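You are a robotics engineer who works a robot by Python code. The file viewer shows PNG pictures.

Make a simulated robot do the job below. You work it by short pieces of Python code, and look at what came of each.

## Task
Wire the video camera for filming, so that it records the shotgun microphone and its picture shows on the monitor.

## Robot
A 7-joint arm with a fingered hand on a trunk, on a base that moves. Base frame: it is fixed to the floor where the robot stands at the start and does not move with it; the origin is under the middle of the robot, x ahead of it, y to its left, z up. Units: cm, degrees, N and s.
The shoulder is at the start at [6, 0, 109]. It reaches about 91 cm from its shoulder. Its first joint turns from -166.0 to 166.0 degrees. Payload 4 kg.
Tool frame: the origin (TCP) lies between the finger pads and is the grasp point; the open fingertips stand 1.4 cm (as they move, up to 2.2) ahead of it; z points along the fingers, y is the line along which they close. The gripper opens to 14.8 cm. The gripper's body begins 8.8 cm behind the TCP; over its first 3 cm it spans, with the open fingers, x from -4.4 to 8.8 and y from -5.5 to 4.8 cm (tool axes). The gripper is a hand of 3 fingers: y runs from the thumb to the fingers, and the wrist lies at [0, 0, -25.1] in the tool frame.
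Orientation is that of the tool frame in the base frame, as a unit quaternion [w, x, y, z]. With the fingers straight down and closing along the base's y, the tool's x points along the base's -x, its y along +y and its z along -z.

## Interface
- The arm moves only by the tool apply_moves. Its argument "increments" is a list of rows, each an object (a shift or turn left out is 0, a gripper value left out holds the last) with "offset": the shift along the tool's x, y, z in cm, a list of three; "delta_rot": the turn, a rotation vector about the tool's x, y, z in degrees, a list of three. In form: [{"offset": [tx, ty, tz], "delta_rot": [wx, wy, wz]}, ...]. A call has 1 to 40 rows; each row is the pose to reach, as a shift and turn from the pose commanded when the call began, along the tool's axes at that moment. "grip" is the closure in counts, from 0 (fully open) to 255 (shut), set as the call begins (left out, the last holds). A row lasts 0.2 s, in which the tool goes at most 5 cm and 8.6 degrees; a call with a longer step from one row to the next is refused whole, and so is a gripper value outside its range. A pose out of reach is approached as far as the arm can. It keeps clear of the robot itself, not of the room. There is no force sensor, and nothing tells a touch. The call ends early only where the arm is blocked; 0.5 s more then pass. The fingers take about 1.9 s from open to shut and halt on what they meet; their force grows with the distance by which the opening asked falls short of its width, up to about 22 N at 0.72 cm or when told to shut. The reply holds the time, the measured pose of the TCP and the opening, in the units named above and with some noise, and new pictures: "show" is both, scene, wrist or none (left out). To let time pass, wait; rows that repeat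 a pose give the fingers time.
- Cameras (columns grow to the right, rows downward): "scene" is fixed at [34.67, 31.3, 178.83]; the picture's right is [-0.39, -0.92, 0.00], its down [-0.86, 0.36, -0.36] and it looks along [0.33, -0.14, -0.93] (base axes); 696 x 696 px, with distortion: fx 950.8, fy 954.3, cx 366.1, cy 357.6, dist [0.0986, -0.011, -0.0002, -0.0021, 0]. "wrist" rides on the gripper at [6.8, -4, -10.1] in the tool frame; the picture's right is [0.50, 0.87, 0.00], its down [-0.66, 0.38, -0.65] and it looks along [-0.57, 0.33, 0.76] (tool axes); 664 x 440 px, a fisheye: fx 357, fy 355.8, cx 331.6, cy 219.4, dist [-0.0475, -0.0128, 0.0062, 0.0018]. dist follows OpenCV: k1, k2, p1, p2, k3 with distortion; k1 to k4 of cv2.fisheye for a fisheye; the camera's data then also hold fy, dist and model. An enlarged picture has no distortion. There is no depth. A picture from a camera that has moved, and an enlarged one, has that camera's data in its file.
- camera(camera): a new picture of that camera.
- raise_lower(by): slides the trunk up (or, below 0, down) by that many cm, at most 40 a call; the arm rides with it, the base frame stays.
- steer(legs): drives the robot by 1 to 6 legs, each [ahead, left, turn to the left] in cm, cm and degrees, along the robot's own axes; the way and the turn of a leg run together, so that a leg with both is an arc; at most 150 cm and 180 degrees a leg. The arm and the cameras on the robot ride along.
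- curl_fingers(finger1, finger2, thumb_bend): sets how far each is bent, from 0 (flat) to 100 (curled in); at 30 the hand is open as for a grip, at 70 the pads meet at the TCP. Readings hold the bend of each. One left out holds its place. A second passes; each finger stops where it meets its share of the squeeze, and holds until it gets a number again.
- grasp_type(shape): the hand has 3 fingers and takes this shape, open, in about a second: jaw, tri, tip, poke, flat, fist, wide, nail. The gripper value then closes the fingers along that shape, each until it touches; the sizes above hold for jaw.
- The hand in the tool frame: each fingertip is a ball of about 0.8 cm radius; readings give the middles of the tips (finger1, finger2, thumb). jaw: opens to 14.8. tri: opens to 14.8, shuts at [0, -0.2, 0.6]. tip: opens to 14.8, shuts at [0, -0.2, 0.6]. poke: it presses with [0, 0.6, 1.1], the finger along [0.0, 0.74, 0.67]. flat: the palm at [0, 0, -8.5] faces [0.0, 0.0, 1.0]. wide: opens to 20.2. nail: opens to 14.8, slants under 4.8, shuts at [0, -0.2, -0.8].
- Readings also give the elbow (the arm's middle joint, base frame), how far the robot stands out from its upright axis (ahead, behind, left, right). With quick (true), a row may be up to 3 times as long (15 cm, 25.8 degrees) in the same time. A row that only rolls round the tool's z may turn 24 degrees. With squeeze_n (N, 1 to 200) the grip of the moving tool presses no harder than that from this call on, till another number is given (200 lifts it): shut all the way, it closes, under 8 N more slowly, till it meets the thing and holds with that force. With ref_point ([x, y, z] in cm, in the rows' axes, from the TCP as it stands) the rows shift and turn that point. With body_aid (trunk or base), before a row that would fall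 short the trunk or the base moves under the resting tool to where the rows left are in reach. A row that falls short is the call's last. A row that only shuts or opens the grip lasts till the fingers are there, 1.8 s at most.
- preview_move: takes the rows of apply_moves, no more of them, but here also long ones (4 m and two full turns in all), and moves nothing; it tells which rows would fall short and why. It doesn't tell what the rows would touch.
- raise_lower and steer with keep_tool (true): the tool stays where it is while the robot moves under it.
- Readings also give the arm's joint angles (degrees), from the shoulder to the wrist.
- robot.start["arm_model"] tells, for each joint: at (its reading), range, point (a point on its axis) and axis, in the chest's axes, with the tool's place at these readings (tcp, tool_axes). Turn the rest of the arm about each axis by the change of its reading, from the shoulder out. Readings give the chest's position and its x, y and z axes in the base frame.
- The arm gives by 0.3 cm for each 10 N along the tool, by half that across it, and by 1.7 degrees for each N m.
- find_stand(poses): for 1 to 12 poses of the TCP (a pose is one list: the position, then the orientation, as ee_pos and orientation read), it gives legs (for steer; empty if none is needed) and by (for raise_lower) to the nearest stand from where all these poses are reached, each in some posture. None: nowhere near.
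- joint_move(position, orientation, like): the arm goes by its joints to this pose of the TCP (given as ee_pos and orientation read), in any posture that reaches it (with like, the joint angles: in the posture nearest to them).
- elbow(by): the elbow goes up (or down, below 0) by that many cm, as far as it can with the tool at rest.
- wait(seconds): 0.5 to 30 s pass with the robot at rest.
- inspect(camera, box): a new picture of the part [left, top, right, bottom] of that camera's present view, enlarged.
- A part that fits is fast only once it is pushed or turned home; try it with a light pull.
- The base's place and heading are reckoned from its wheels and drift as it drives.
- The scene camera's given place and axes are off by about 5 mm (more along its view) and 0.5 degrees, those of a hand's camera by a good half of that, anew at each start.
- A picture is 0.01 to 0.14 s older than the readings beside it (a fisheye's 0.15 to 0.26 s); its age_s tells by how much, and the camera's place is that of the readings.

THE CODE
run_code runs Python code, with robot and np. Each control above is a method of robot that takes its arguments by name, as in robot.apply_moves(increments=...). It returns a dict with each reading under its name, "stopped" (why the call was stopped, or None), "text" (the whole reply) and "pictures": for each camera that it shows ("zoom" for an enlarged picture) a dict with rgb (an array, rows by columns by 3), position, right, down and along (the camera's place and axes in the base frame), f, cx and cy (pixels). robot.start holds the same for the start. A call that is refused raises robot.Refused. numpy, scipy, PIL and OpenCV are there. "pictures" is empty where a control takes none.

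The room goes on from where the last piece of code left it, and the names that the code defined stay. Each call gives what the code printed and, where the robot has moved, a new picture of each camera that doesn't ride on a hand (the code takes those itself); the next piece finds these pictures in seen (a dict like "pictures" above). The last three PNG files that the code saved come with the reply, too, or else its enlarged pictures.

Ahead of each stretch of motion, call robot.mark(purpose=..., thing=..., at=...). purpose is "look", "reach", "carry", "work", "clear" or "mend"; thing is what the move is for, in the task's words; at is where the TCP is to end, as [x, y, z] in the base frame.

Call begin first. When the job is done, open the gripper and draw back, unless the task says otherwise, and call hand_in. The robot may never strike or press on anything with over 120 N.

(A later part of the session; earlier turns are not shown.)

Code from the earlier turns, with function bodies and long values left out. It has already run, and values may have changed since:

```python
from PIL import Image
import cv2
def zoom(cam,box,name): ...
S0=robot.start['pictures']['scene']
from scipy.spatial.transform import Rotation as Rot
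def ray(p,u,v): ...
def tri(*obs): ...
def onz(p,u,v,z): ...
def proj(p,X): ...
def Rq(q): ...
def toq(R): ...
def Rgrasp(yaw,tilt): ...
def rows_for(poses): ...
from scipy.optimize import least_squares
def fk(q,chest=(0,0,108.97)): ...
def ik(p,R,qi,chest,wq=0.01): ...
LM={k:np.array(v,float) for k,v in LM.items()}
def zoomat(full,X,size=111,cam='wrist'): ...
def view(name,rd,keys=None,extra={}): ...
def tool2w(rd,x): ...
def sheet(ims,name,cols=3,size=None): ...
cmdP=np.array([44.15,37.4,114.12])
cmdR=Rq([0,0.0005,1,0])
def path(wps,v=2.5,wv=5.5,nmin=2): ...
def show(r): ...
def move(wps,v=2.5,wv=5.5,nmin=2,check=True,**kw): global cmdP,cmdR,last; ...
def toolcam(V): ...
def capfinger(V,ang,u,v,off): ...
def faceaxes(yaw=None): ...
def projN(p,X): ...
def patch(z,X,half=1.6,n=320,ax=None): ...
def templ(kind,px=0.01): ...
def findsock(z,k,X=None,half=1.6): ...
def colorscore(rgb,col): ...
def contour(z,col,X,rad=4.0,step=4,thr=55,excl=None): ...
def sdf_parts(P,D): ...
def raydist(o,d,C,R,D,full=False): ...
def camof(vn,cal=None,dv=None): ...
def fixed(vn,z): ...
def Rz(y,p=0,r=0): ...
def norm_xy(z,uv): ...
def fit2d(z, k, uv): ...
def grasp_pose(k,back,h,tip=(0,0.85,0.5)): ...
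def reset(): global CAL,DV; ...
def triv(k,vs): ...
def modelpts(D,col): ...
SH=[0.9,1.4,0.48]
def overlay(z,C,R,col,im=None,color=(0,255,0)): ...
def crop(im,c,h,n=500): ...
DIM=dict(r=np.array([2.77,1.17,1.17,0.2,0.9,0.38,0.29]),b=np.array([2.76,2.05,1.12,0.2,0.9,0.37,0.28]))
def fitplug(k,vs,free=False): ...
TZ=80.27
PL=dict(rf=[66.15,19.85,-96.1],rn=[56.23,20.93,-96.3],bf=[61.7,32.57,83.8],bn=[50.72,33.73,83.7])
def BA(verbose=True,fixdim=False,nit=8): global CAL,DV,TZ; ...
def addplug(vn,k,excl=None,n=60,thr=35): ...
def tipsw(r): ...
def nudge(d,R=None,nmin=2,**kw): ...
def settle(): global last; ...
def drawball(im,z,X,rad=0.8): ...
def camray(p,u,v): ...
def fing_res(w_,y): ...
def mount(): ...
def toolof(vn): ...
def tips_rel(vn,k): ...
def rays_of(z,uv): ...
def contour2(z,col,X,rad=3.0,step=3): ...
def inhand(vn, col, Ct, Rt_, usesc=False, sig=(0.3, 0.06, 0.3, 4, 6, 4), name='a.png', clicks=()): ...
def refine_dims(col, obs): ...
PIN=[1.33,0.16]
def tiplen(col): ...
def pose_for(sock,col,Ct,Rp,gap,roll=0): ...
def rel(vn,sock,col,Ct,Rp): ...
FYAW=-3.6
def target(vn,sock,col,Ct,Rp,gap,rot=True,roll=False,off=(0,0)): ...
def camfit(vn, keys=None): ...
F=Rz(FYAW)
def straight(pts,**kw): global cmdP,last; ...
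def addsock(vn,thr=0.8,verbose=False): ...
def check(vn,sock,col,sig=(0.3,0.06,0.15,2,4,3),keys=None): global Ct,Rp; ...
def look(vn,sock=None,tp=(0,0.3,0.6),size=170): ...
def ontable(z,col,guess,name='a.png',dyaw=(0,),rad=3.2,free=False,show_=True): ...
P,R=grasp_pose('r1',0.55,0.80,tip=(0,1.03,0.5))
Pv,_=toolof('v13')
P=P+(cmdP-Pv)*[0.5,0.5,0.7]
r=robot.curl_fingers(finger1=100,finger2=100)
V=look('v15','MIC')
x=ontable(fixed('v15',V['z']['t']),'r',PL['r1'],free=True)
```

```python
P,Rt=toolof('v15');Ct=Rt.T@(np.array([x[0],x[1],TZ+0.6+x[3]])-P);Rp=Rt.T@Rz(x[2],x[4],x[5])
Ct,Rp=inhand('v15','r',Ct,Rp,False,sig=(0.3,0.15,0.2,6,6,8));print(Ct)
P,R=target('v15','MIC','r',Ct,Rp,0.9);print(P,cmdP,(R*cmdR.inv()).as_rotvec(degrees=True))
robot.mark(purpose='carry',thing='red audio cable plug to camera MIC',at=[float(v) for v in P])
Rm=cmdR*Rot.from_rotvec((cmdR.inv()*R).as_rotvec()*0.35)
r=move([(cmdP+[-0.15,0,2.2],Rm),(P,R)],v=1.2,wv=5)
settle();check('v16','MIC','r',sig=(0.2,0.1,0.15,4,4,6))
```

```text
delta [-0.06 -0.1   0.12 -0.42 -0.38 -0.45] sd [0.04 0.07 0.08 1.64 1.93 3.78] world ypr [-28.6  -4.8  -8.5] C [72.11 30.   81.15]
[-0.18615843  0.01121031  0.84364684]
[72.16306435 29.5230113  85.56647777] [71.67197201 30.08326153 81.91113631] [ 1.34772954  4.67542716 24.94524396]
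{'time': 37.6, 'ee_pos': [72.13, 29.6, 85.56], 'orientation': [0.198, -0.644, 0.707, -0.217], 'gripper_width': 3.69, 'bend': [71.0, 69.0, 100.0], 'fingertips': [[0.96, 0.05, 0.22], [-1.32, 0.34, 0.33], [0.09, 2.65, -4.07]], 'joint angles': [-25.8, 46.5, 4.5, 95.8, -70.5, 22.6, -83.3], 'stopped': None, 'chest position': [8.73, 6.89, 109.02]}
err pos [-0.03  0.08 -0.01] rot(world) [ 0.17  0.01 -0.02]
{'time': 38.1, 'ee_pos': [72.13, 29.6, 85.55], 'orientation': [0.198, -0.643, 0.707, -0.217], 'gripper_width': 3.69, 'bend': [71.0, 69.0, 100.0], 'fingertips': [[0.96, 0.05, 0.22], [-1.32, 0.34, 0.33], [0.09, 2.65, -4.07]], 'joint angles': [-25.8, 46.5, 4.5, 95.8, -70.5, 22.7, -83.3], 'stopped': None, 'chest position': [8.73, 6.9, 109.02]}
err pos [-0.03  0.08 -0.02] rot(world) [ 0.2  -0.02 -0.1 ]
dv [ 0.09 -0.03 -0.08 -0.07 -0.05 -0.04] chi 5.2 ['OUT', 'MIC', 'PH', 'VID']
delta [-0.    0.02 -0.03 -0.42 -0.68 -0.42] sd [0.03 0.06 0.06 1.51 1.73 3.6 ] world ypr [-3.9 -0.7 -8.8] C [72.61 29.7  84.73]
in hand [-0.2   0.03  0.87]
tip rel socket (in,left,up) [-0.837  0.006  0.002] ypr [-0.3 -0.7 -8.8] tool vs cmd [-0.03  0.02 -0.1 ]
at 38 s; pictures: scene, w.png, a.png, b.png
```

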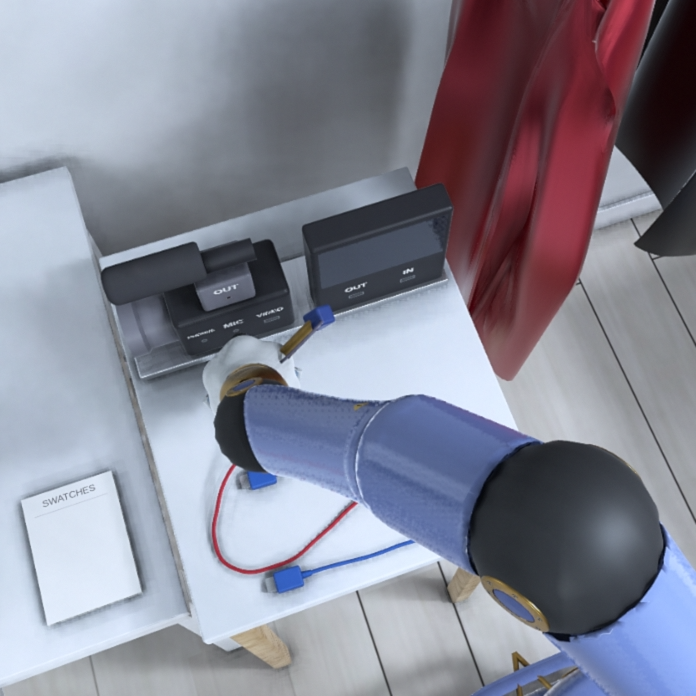

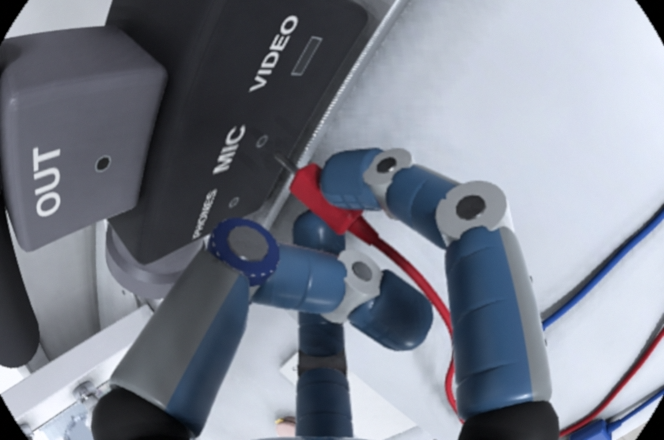

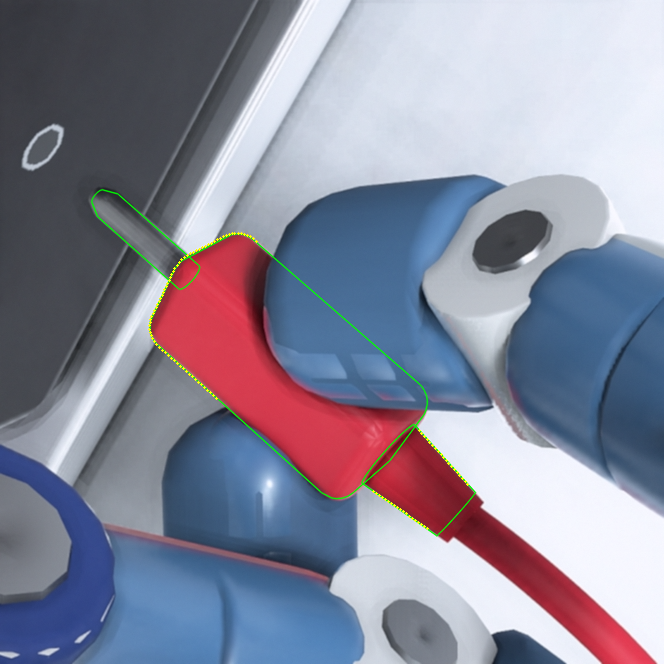

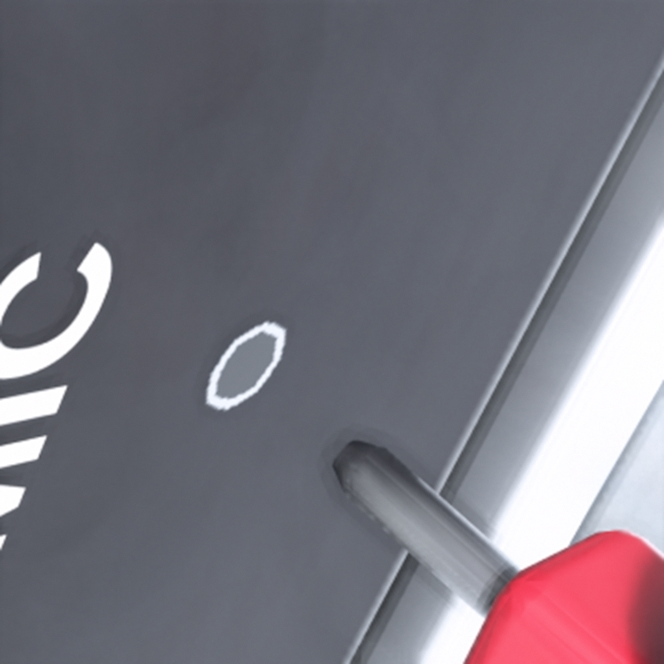

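```python
robot.mark(purpose='work',thing='red plug into camera MIC',at=[float(v) for v in cmdP+F@[2.3,0,0]])
straight([(x,0,0) for x in (0.3,0.6,0.85,1.05,1.25,1.45,1.65)])
settle();check('v17','MIC','r',sig=(0.5,0.1,0.15,3,4,5))
```

```text
{'time': 39.9, 'ee_pos': [73.63, 29.45, 85.46], 'orientation': [0.197, -0.643, 0.707, -0.217], 'gripper_width': 3.68, 'bend': [71.0, 68.0, 100.0], 'fingertips': [[0.9, 0.15, 0.19], [-1.31, 0.43, 0.31], [0.09, 2.65, -4.07]], 'joint angles': [-23.6, 48.2, 6.5, 92.2, -68.2, 24.0, -87.7], 'stopped': None, 'chest position': [8.7, 6.9, 109.02]}
err pos [-0.18  0.03 -0.11] rot(world) [ 0.12  0.06 -0.12]
{'time': 40.4, 'ee_pos': [73.64, 29.45, 85.46], 'orientation': [0.197, -0.643, 0.707, -0.217], 'gripper_width': 3.68, 'bend': [71.0, 68.0, 100.0], 'fingertips': [[0.9, 0.15, 0.19], [-1.31, 0.43, 0.31], [0.09, 2.65, -4.07]], 'joint angles': [-23.6, 48.2, 6.5, 92.2, -68.2, 23.9, -87.7], 'stopped': None, 'chest position': [8.7, 6.9, 109.02]}
err pos [-0.17  0.03 -0.11] rot(world) [ 0.12  0.06 -0.12]
dv [ 0.02 -0.02  0.07  0.01 -0.01 -0.02] chi 1.9 ['OUT', 'VID']
delta [-0.12  0.01 -0.07  0.07 -0.36  0.13] sd [0.03 0.06 0.06 1.43 1.64 3.42] world ypr [-3.9 -1.  -8.7] C [74.04 29.63 84.69]
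in hand [-0.19  0.17  0.86]
tip rel socket (in,left,up) [ 0.595  0.027 -0.024] ypr [-0.3 -1.  -8.7] tool vs cmd [-0.13  0.05 -0.07]
at 40 s; pictures: scene, w.png, a.png, b.png
```

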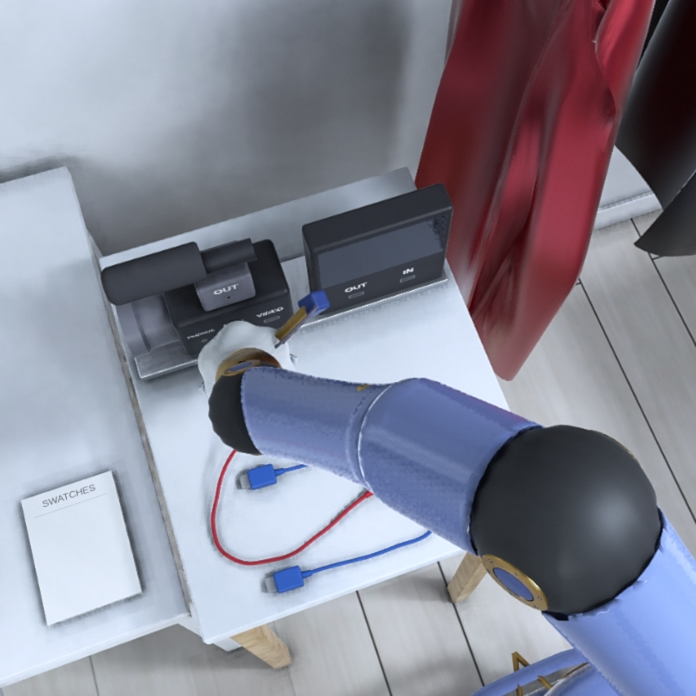

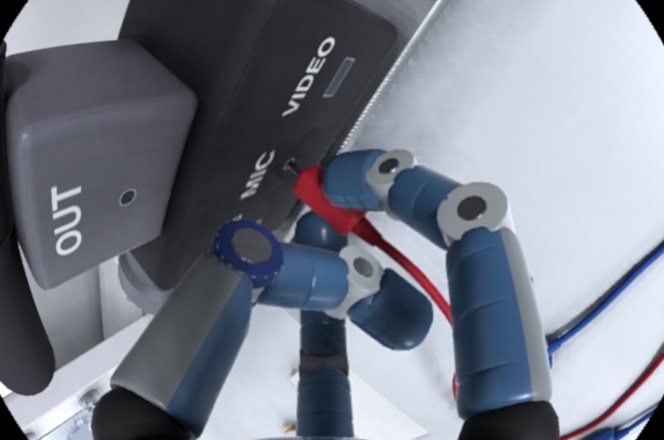

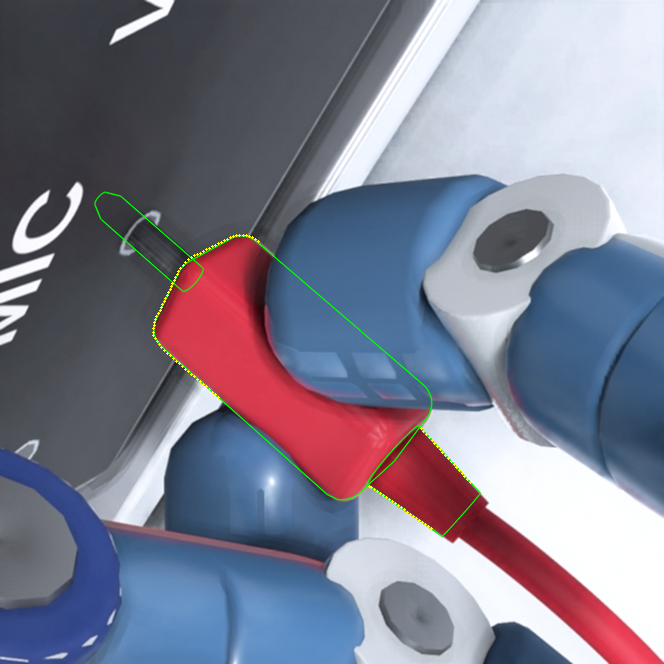

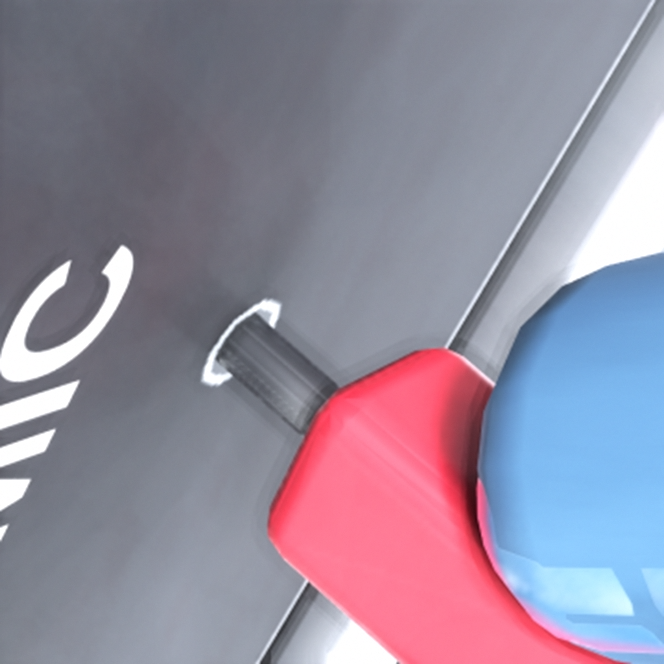

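```python
straight([(x,0,0) for x in (0.2,0.4,0.6,0.8,0.95,1.1)])
settle();check('v18','MIC','r',sig=(0.5,0.1,0.15,3,4,5))
```

```text
{'time': 42.0, 'ee_pos': [74.66, 29.34, 85.45], 'orientation': [0.197, -0.644, 0.707, -0.216], 'gripper_width': 3.57, 'bend': [70.0, 68.0, 100.0], 'fingertips': [[0.99, 0.31, 0.16], [-1.29, 0.55, 0.28], [0.09, 2.65, -4.07]], 'joint angles': [-22.1, 49.4, 7.8, 89.8, -66.8, 24.8, -90.6], 'stopped': None, 'chest position': [8.71, 6.9, 109.02]}
err pos [-0.25 -0.01 -0.12] rot(world) [ 0.18  0.16 -0.02]
{'time': 42.6, 'ee_pos': [74.66, 29.34, 85.46], 'orientation': [0.198, -0.644, 0.707, -0.216], 'gripper_width': 3.57, 'bend': [70.0, 68.0, 100.0], 'fingertips': [[0.99, 0.31, 0.16], [-1.29, 0.55, 0.28], [0.09, 2.65, -4.07]], 'joint angles': [-22.2, 49.4, 7.7, 89.8, -66.9, 24.7, -90.5], 'stopped': None, 'chest position': [8.69, 6.9, 109.02]}
err pos [-0.25 -0.01 -0.11] rot(world) [0.25 0.08 0.01]
dv [-0.06  0.04 -0.    0.01  0.01  0.03] chi 1.5 ['OUT']
delta [-0.67  0.06 -0.04 -0.19 -1.35  1.51] sd [0.01 0.04 0.04 1.76 1.87 4.34] world ypr [-3.7 -2.2 -7.2] C [74.38 29.61 84.62]
in hand [-0.22  0.77  0.53]
tip rel socket (in,left,up) [ 0.939  0.035 -0.036] ypr [-0.1 -2.2 -7.2] tool vs cmd [-0.21  0.   -0.08]
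at 43 s; pictures: scene, w.png, a.png, b.png
```

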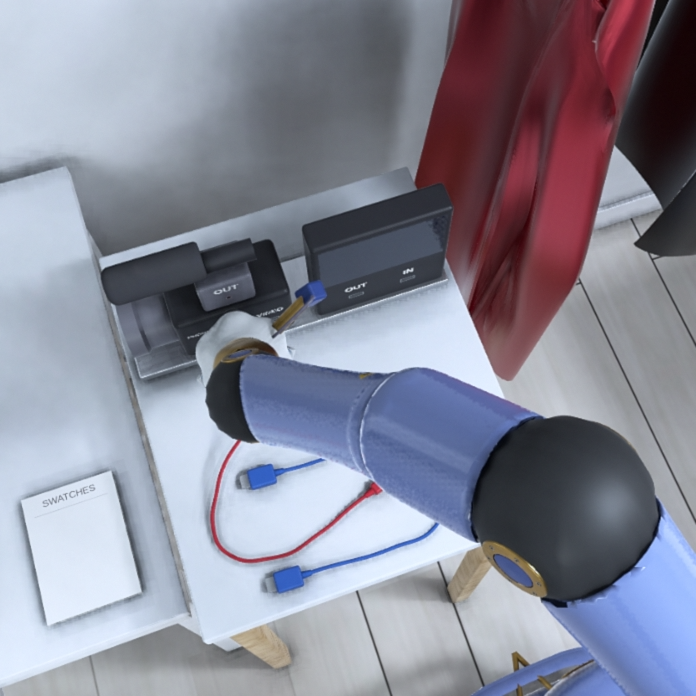

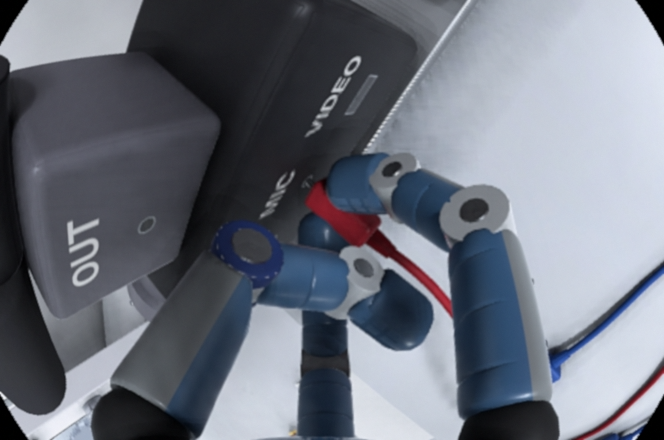

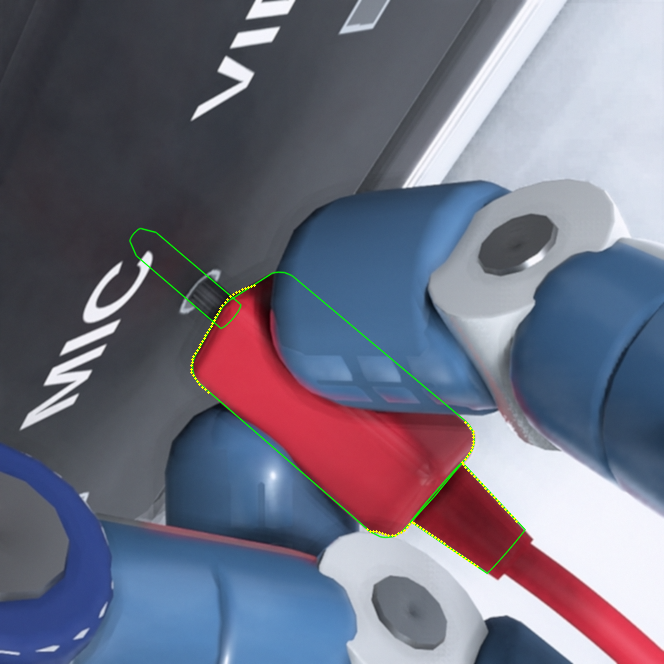

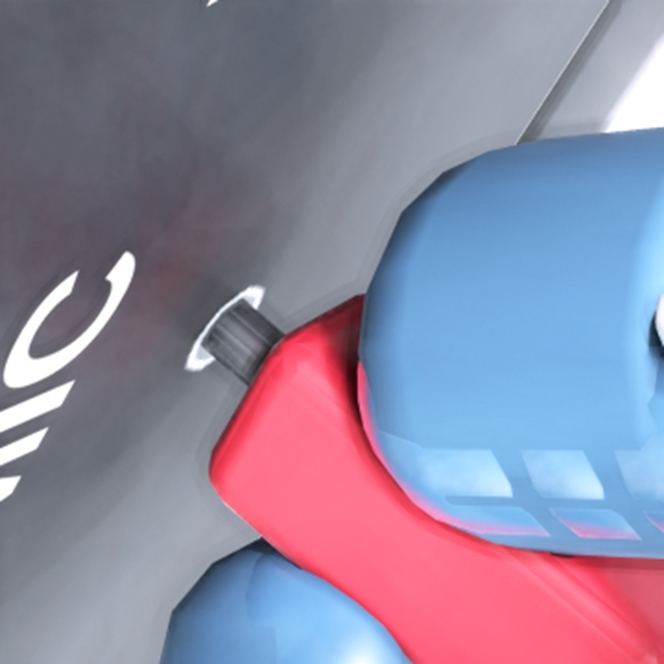

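```python
def plugworld(vn):
    P,Rt=toolof(vn);return P+Rt@Ct,Rt@Rp
def rear_pose(sock,col,depth,behind,up,tip,tilt=None):
    L=DIM[col][0];pl=PIN[0] if col=='r' else SH[0]
    R=cmdR if tilt is None else Rgrasp(FYAW,tilt)
    X=LM[sock]+F@np.array([depth-pl-L-behind,0,up]);return X-R.apply(tip),R
BIAS=np.array([0.04,0,0.08])   # command minus true pose, unloaded
robot.mark(purpose='work',thing='red plug, press home in MIC',at=[72.9,29.6,85.5])
r=robot.curl_fingers(finger1=64,finger2=64);last=r;show(r)
P,R=rear_pose('MIC','r',0.94,0.8,0.1,(0,0.4,0.38),37);print(P+BIAS-cmdP,(R*cmdR.inv()).as_rotvec(degrees=True))
r=move([(P+BIAS,R)],v=0.8)
r=robot.curl_fingers(finger1=72,finger2=72);last=r;show(r)
Cw,Rw=plugworld('v18')
def recheck(vn,sock,col,Cw,Rw,tp=(0,-0.8,1.6),sig=(0.5,0.1,0.1,3,3,6)):
    global Ct,Rp
    V=look(vn,sock,tp=tp,size=170);addsock(vn);camfit(vn);P,Rt=toolof(vn)
    Ct,Rp=inhand(vn,col,Rt.T@(Cw-P),Rt.T@Rw,False,sig=sig);e,a=rel(vn,sock,col,Ct,Rp)
    T=P+np.array(last['fingertips'][:2])@Rt.T;C,R=plugworld(vn);print('tips rel rear face',((T-C)@F+[DIM[col][0]/2,0,0]).round(2).tolist())
    z=zoomat(V['full'],LM[sock]-[0.5,0,0],80);V['z']['close']=z;Image.fromarray(z['rgb']).save('b.png');return e,a
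recheck('v19','MIC','r',Cw,Rw)
```

```text
{'time': 43.8, 'ee_pos': [74.79, 29.37, 85.45], 'orientation': [0.198, -0.644, 0.707, -0.216], 'gripper_width': 3.77, 'bend': [64.0, 64.0, 100.0], 'fingertips': [[1.72, 0.93, 0.7], [-1.7, 0.89, 0.42], [0.09, 2.65, -4.07]], 'joint angles': [-22.2, 49.6, 7.6, 89.6, -66.9, 24.7, -90.5], 'stopped': None, 'chest position': [8.73, 6.9, 109.02]}
err pos [-0.12  0.02 -0.12] rot(world) [0.25 0.08 0.01]
[-2.58686137  0.34955994 -0.08285738] [-0.07518085 -2.82807881  1.71906138]
{'time': 45.3, 'ee_pos': [72.19, 29.89, 85.46], 'orientation': [0.218, -0.65, 0.69, -0.232], 'gripper_width': 3.55, 'bend': [64.0, 64.0, 100.0], 'fingertips': [[1.72, 0.93, 0.7], [-1.7, 0.89, 0.42], [0.0, 2.73, -3.81]], 'joint angles': [-30.8, 46.2, -1.8, 98.2, -79.1, 18.3, -73.3], 'stopped': None, 'chest position': [8.71, 6.91, 109.02]}
err pos [-0.13  0.19 -0.02] rot(world) [-0.05 -0.12  0.17]
{'time': 46.5, 'ee_pos': [72.25, 29.7, 85.47], 'orientation': [0.217, -0.65, 0.691, -0.23], 'gripper_width': 3.8, 'bend': [70.0, 70.0, 100.0], 'fingertips': [[0.85, 0.27, 0.52], [-0.83, 0.27, 0.66], [-0.06, 2.83, -4.03]], 'joint angles': [-30.8, 46.2, -1.7, 98.2, -79.0, 18.4, -73.4], 'stopped': None, 'chest position': [8.7, 6.91, 109.02]}
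err pos [-0.07  0.   -0.01] rot(world) [0.06 0.13 0.11]
dv [-0.01  0.05  0.05  0.05 -0.01 -0.04] chi 2.4 ['OUT', 'PH', 'VID']
delta [ 0.02  0.01  0.18 -1.4   2.72  0.17] sd [0.03 0.04 0.05 1.17 1.33 3.04] world ypr [-5.4  0.3 -7. ] C [74.39 29.64 84.79]
tip rel socket (in,left,up) [ 0.949 -0.011  0.021] ypr [-1.8  0.3 -7. ] tool vs cmd [-0.27  0.04 -0.09]
tips rel rear face [[-0.85, -0.89, 0.02], [-0.77, 0.79, -0.09]]
at 46 s; pictures: scene, w.png, a.png, b.png
```

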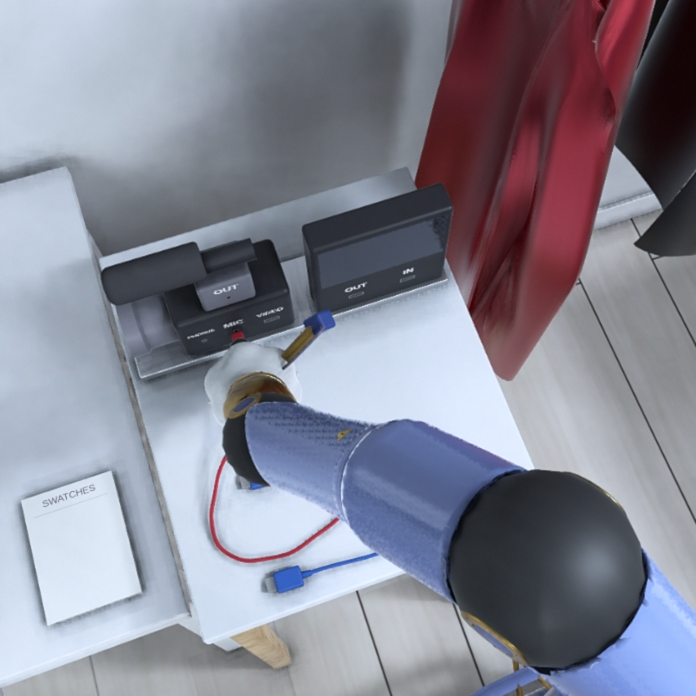

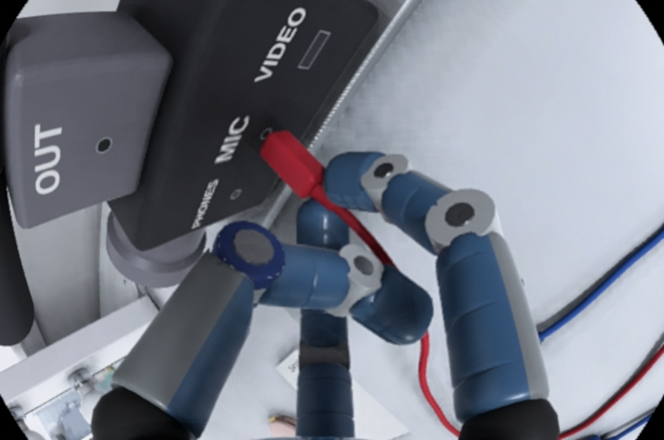

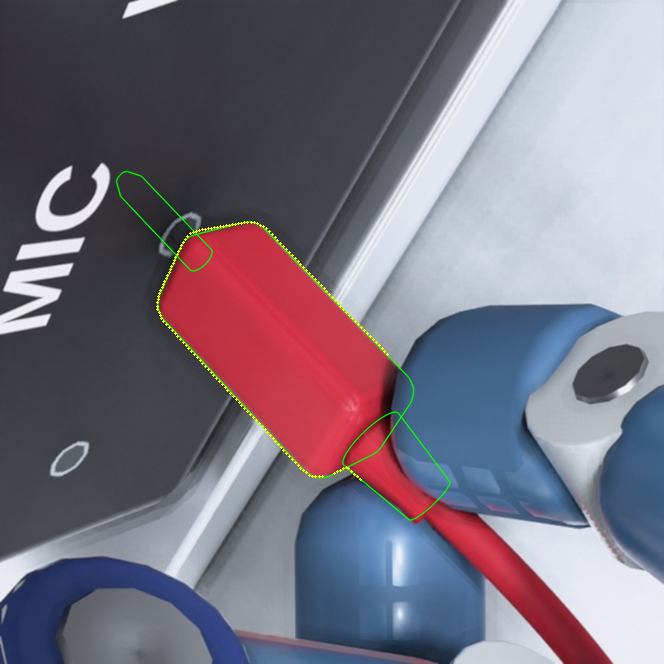

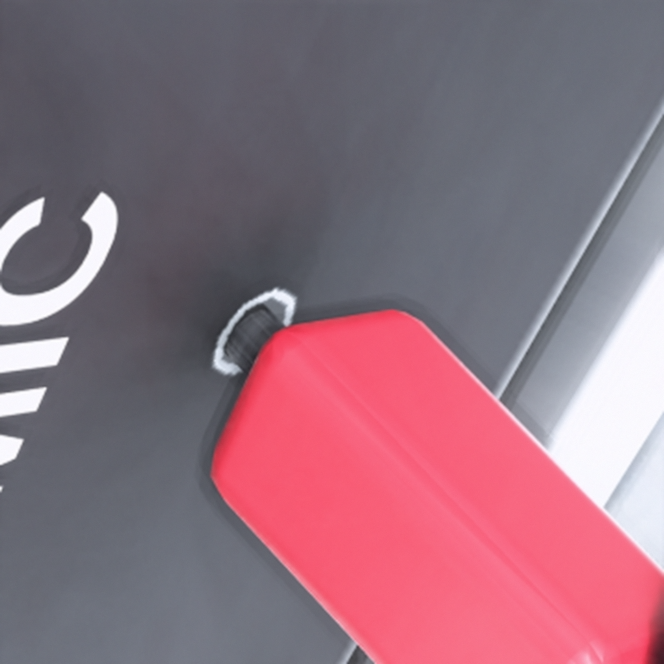

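```python
Cw,Rw=plugworld('v19')
straight([(x,0,0) for x in (0.2,0.4,0.6,0.8,1.0)])
settle();recheck('v20','MIC','r',Cw+F@[0.3,0,0],Rw)
```

```text
{'time': 48.0, 'ee_pos': [72.81, 29.72, 85.43], 'orientation': [0.217, -0.65, 0.691, -0.23], 'gripper_width': 3.52, 'bend': [69.0, 68.0, 100.0], 'fingertips': [[0.73, 0.86, 0.56], [-0.78, 0.86, 0.63], [-0.06, 2.83, -4.03]], 'joint angles': [-29.1, 47.0, -0.2, 96.4, -76.7, 19.1, -77.0], 'stopped': None, 'chest position': [8.72, 6.81, 108.92]}
err pos [-0.51  0.08 -0.05] rot(world) [0.06 0.13 0.11]
{'time': 48.5, 'ee_pos': [72.6, 29.92, 85.27], 'orientation': [0.214, -0.651, 0.692, -0.228], 'gripper_width': 3.85, 'bend': [70.0, 71.0, 100.0], 'fingertips': [[0.82, 0.31, 0.51], [-0.84, 0.16, 0.52], [0.02, 2.64, -4.11]], 'joint angles': [-29.2, 47.1, -0.2, 96.5, -76.7, 19.0, -76.7], 'stopped': None, 'chest position': [8.7, 6.83, 108.91]}
err pos [-0.72  0.28 -0.21] rot(world) [-0.    0.57  0.09]
dv [ 0.04 -0.1  -0.02 -0.06 -0.04 -0.06] chi 4.4 ['OUT', 'PH', 'VID']
delta [-0.17 -0.03  0.06 -0.07  0.96  1.93] sd [0.04 0.05 0.06 1.43 1.63 2.97] world ypr [-5.6  1.2 -5.1] C [74.52 29.61 84.86]
tip rel socket (in,left,up) [ 1.08  -0.038  0.041] ypr [-2.   1.2 -5.1] tool vs cmd [-0.61  0.11 -0.17]
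tips rel rear face [[-0.37, -0.8, -0.14], [-0.25, 0.86, -0.06]]
at 48 s; pictures: scene, w.png, a.png, b.png
```

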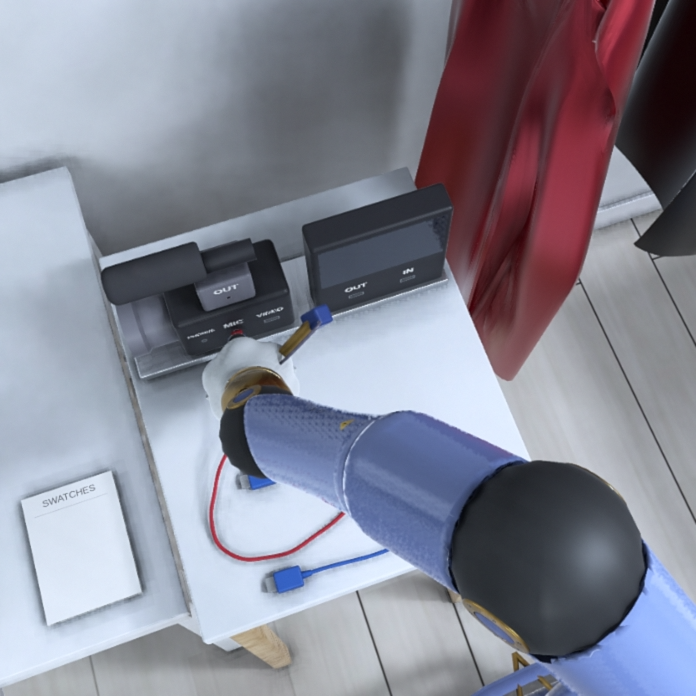

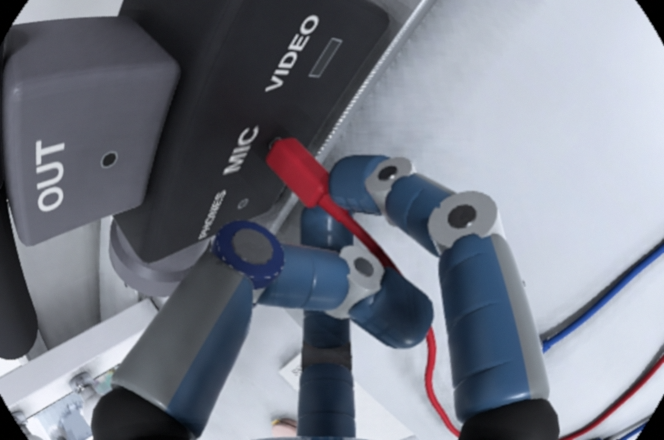

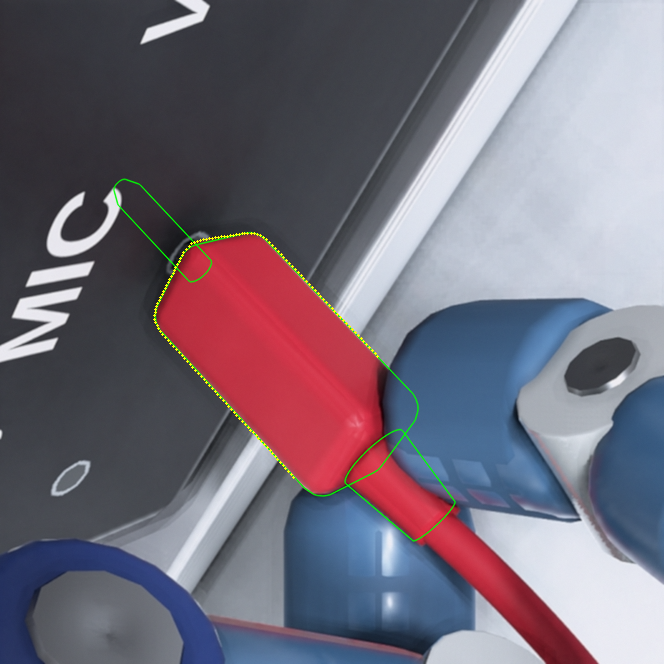

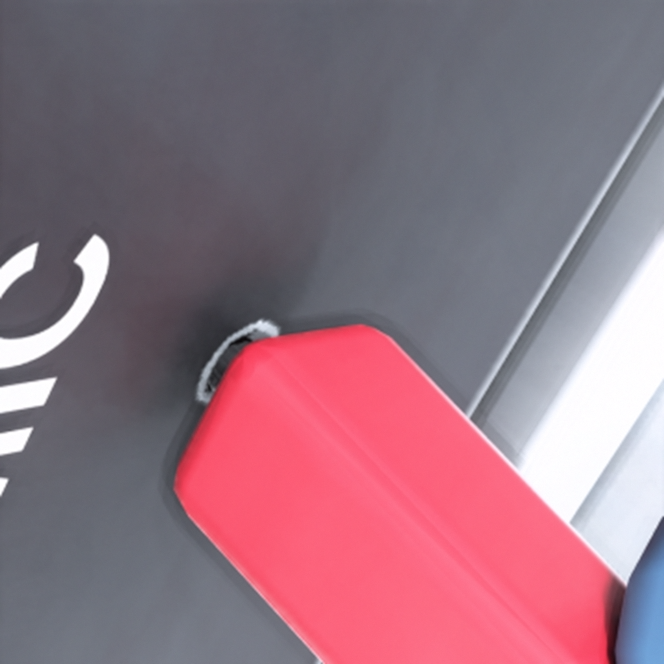

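```python
Cw,Rw=plugworld('v20')
straight([(-x,0,0) for x in (0.35,0.7,1.0)])
settle();recheck('v21','MIC','r',Cw,Rw)
zs=zoomat(S0,LM['MIC']-[0.8,0,0],58,'scene');z=fixed('sc',zs);C,R=plugworld('v21');im=overlay(z,C,R,'r');sheet([zs['rgb'],im],'c.png',2)
```

```text
{'time': 49.6, 'ee_pos': [72.51, 29.8, 85.31], 'orientation': [0.217, -0.649, 0.691, -0.231], 'gripper_width': 3.91, 'bend': [70.0, 70.0, 100.0], 'fingertips': [[0.8, 0.44, 0.58], [-0.78, 0.25, 0.61], [0.03, 2.8, -4.16]], 'joint angles': [-30.6, 46.5, -1.7, 97.7, -78.9, 18.4, -73.6], 'stopped': None, 'chest position': [8.72, 6.77, 108.94]}
err pos [ 0.19  0.1  -0.17] rot(world) [0.   0.03 0.01]
{'time': 50.2, 'ee_pos': [72.33, 29.72, 85.2], 'orientation': [0.216, -0.649, 0.692, -0.231], 'gripper_width': 3.52, 'bend': [71.0, 70.0, 100.0], 'fingertips': [[0.54, 0.55, 0.53], [-0.45, 0.79, 0.58], [-0.02, 2.78, -3.96]], 'joint angles': [-30.7, 46.7, -1.9, 97.8, -79.1, 18.4, -73.2], 'stopped': None, 'chest position': [8.71, 6.77, 108.91]}
err pos [ 0.01  0.02 -0.28] rot(world) [-0.04  0.13 -0.09]
dv [-0.05 -0.06  0.    0.07  0.19  0.03] chi 12.6 ['OUT', 'PH', 'VID']
delta [ 0.01 -0.01  0.07  0.27  2.08  1.7 ] sd [0.03 0.04 0.05 1.01 1.19 2.69] world ypr [-5.5  3.3 -3.4] C [74.53 29.61 84.93]
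tip rel socket (in,left,up) [ 1.085 -0.04   0.011] ypr [-1.9  3.3 -3.4] tool vs cmd [-0.04 -0.03 -0.33]
tips rel rear face [[-0.98, -0.62, -0.53], [-1.14, 0.37, -0.71]]
at 51 s; pictures: scene, a.png, b.png, c.png
```

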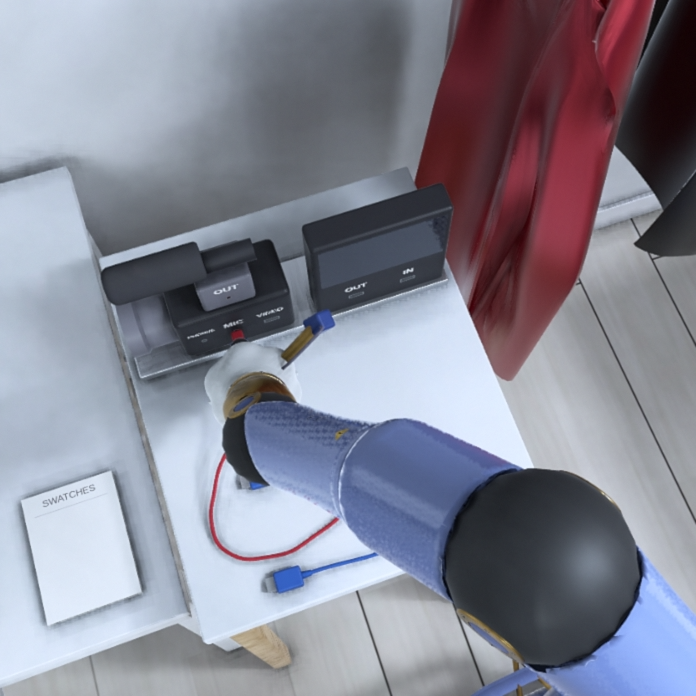

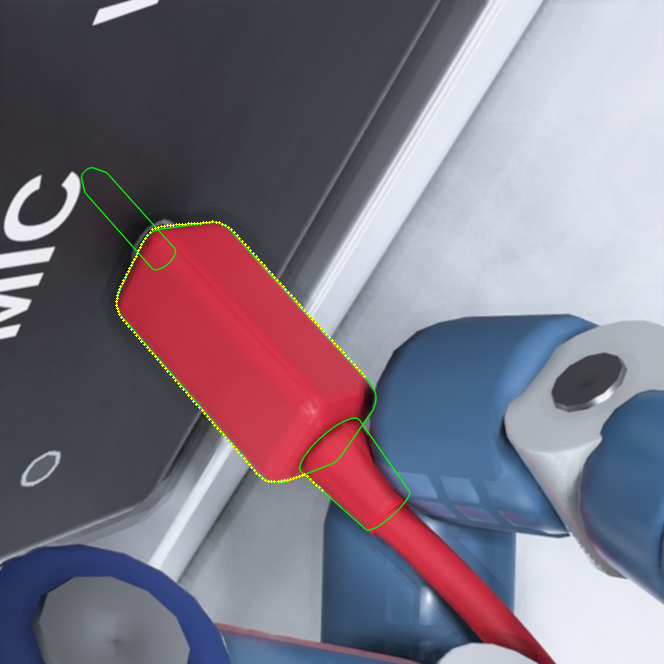

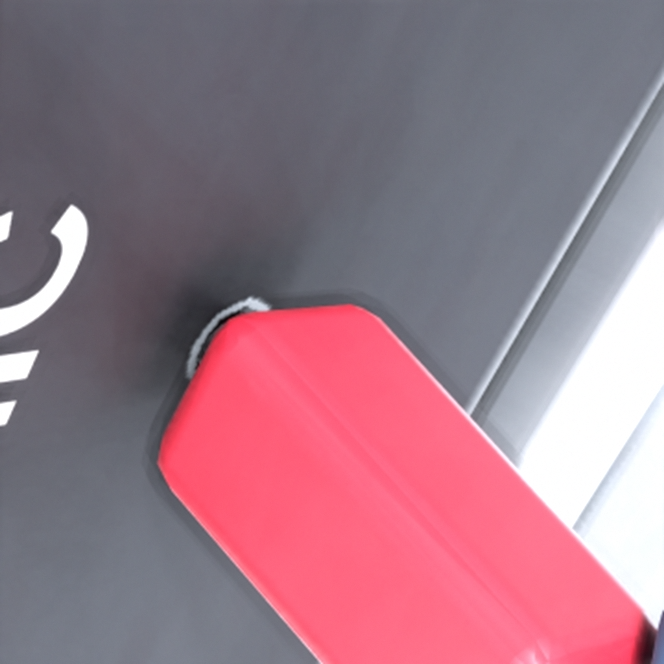

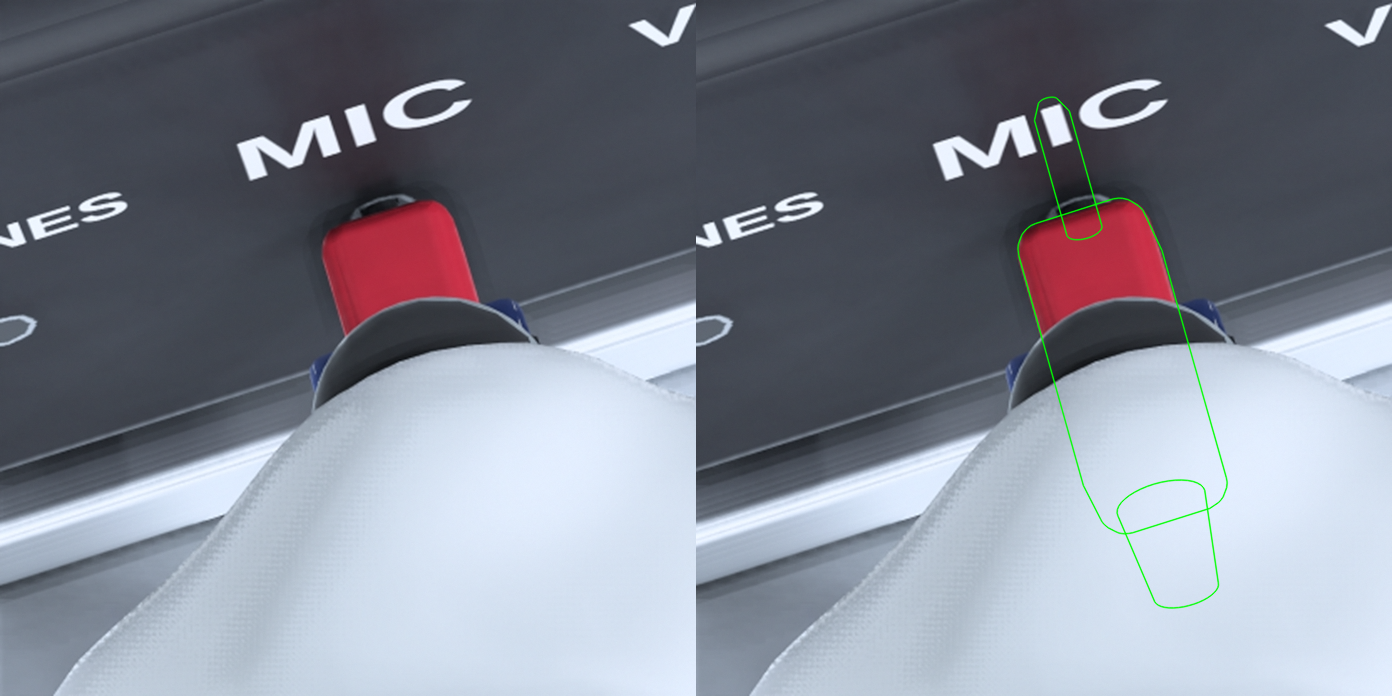

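```python
Cw,Rw=plugworld('v21')
r=robot.curl_fingers(finger1=68,finger2=68);last=r;show(r);print(r['chest axes'],r['robot x, y, heading'])
recheck('v22','MIC','r',Cw,Rw)
```

```text
{'time': 51.9, 'ee_pos': [72.1, 29.81, 85.28], 'orientation': [0.216, -0.649, 0.691, -0.231], 'gripper_width': 3.77, 'bend': [68.0, 68.0, 100.0], 'fingertips': [[0.98, 0.57, 0.59], [-1.05, 0.51, 0.55], [-0.05, 2.8, -4.09]], 'joint angles': [-30.8, 46.4, -1.8, 97.9, -79.0, 18.4, -73.4], 'stopped': None, 'chest position': [8.67, 6.78, 108.92]}
err pos [-0.22  0.11 -0.2 ] rot(world) [-0.07  0.11 -0.02]
[[1.0, -0.0008, -0.0001], [0.0008, 1.0, -0.0002], [0.0001, 0.0002, 1.0]] [8.88, 7.02, -0.0]
dv [-0.06 -0.06 -0.02 -0.05  0.04  0.02] chi 2.8 ['OUT', 'PH', 'VID']
delta [-0.04 -0.05 -0.06  1.38 -1.67  0.96] sd [0.03 0.04 0.05 0.9  1.21 2.22] world ypr [-4.   1.7 -2.3] C [74.48 29.56 84.87]
tip rel socket (in,left,up) [ 1.044 -0.022  0.028] ypr [-0.4  1.7 -2.3] tool vs cmd [-0.06  0.06 -0.15]
tips rel rear face [[-0.94, -0.92, -0.35], [-0.92, 1.11, -0.28]]
at 52 s; pictures: scene, w.png, a.png, b.png
```

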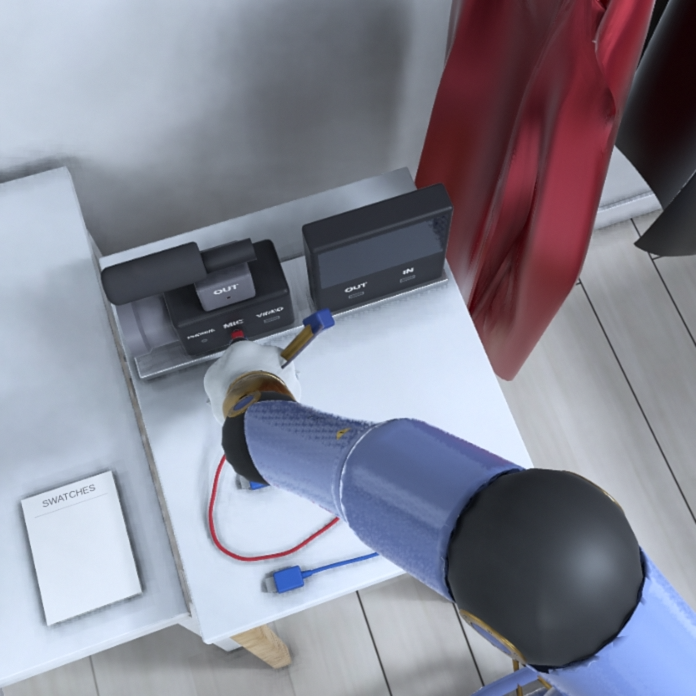

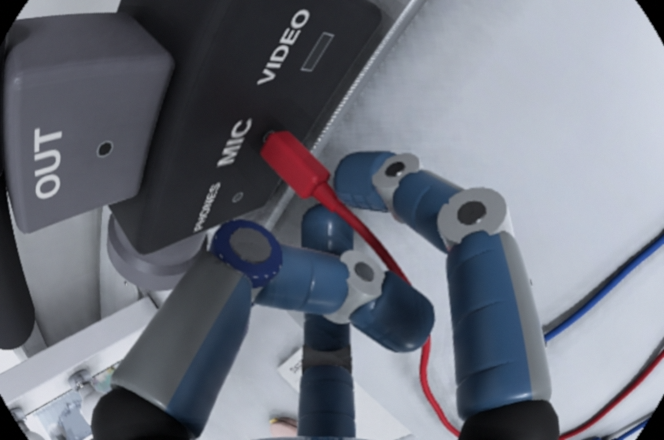

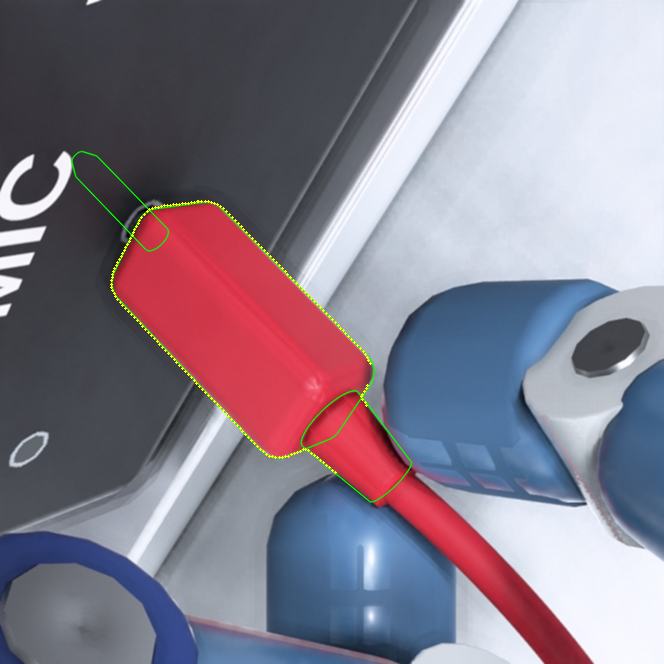

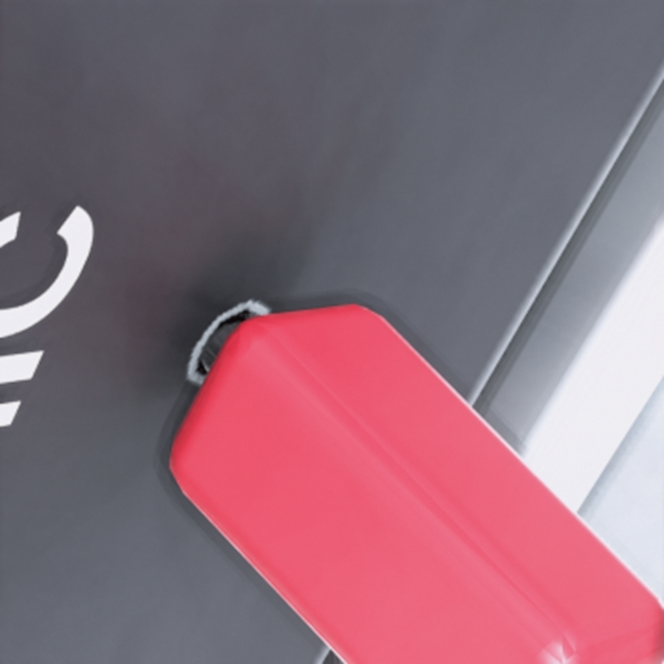

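```python
Cw,Rw=plugworld('v22')
straight([(0.1,-0.05,0.3)]+[(x,-0.08,0.38) for x in (0.3,0.6,0.9,1.15,1.35)])
settle();recheck('v23','MIC','r',Cw+F@[0.1,0,0],Rw)
```

```text
{'time': 53.4, 'ee_pos': [73.52, 29.58, 85.75], 'orientation': [0.216, -0.65, 0.692, -0.23], 'gripper_width': 4.0, 'bend': [67.0, 68.0, 100.0], 'fingertips': [[1.16, 0.45, 0.72], [-1.15, 0.11, 0.63], [-0.05, 2.8, -4.09]], 'joint angles': [-28.0, 47.1, 0.7, 95.2, -75.4, 19.6, -79.2], 'stopped': None, 'chest position': [8.75, 6.69, 108.88]}
err pos [-0.14  0.04 -0.11] rot(world) [0.01 0.23 0.01]
{'time': 53.9, 'ee_pos': [73.51, 29.58, 85.75], 'orientation': [0.216, -0.65, 0.691, -0.23], 'gripper_width': 4.03, 'bend': [67.0, 68.0, 100.0], 'fingertips': [[1.16, 0.45, 0.72], [-1.15, 0.11, 0.63], [-0.05, 2.8, -4.09]], 'joint angles': [-28.0, 47.1, 0.6, 95.2, -75.5, 19.5, -79.1], 'stopped': None, 'chest position': [8.75, 6.7, 108.88]}
err pos [-0.15  0.04 -0.11] rot(world) [-0.02  0.21  0.09]
dv [-0.05 -0.03 -0.03 -0.06 -0.02  0.02] chi 2.0 ['OUT', 'PH', 'VID']
delta [-0.04 -0.01 -0.03  0.52 -0.38  3.14] sd [0.03 0.04 0.06 1.23 1.79 2.59] world ypr [-3.5  1.4  0.8] C [74.54 29.55 84.84]
tip rel socket (in,left,up) [ 1.099 -0.007  0.016] ypr [0.1 1.4 0.8] tool vs cmd [-0.11  0.02 -0.11]
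tips rel rear face [[0.48, -1.22, 0.07], [0.7, 1.1, 0.34]]
at 54 s; pictures: scene, w.png, a.png, b.png
```

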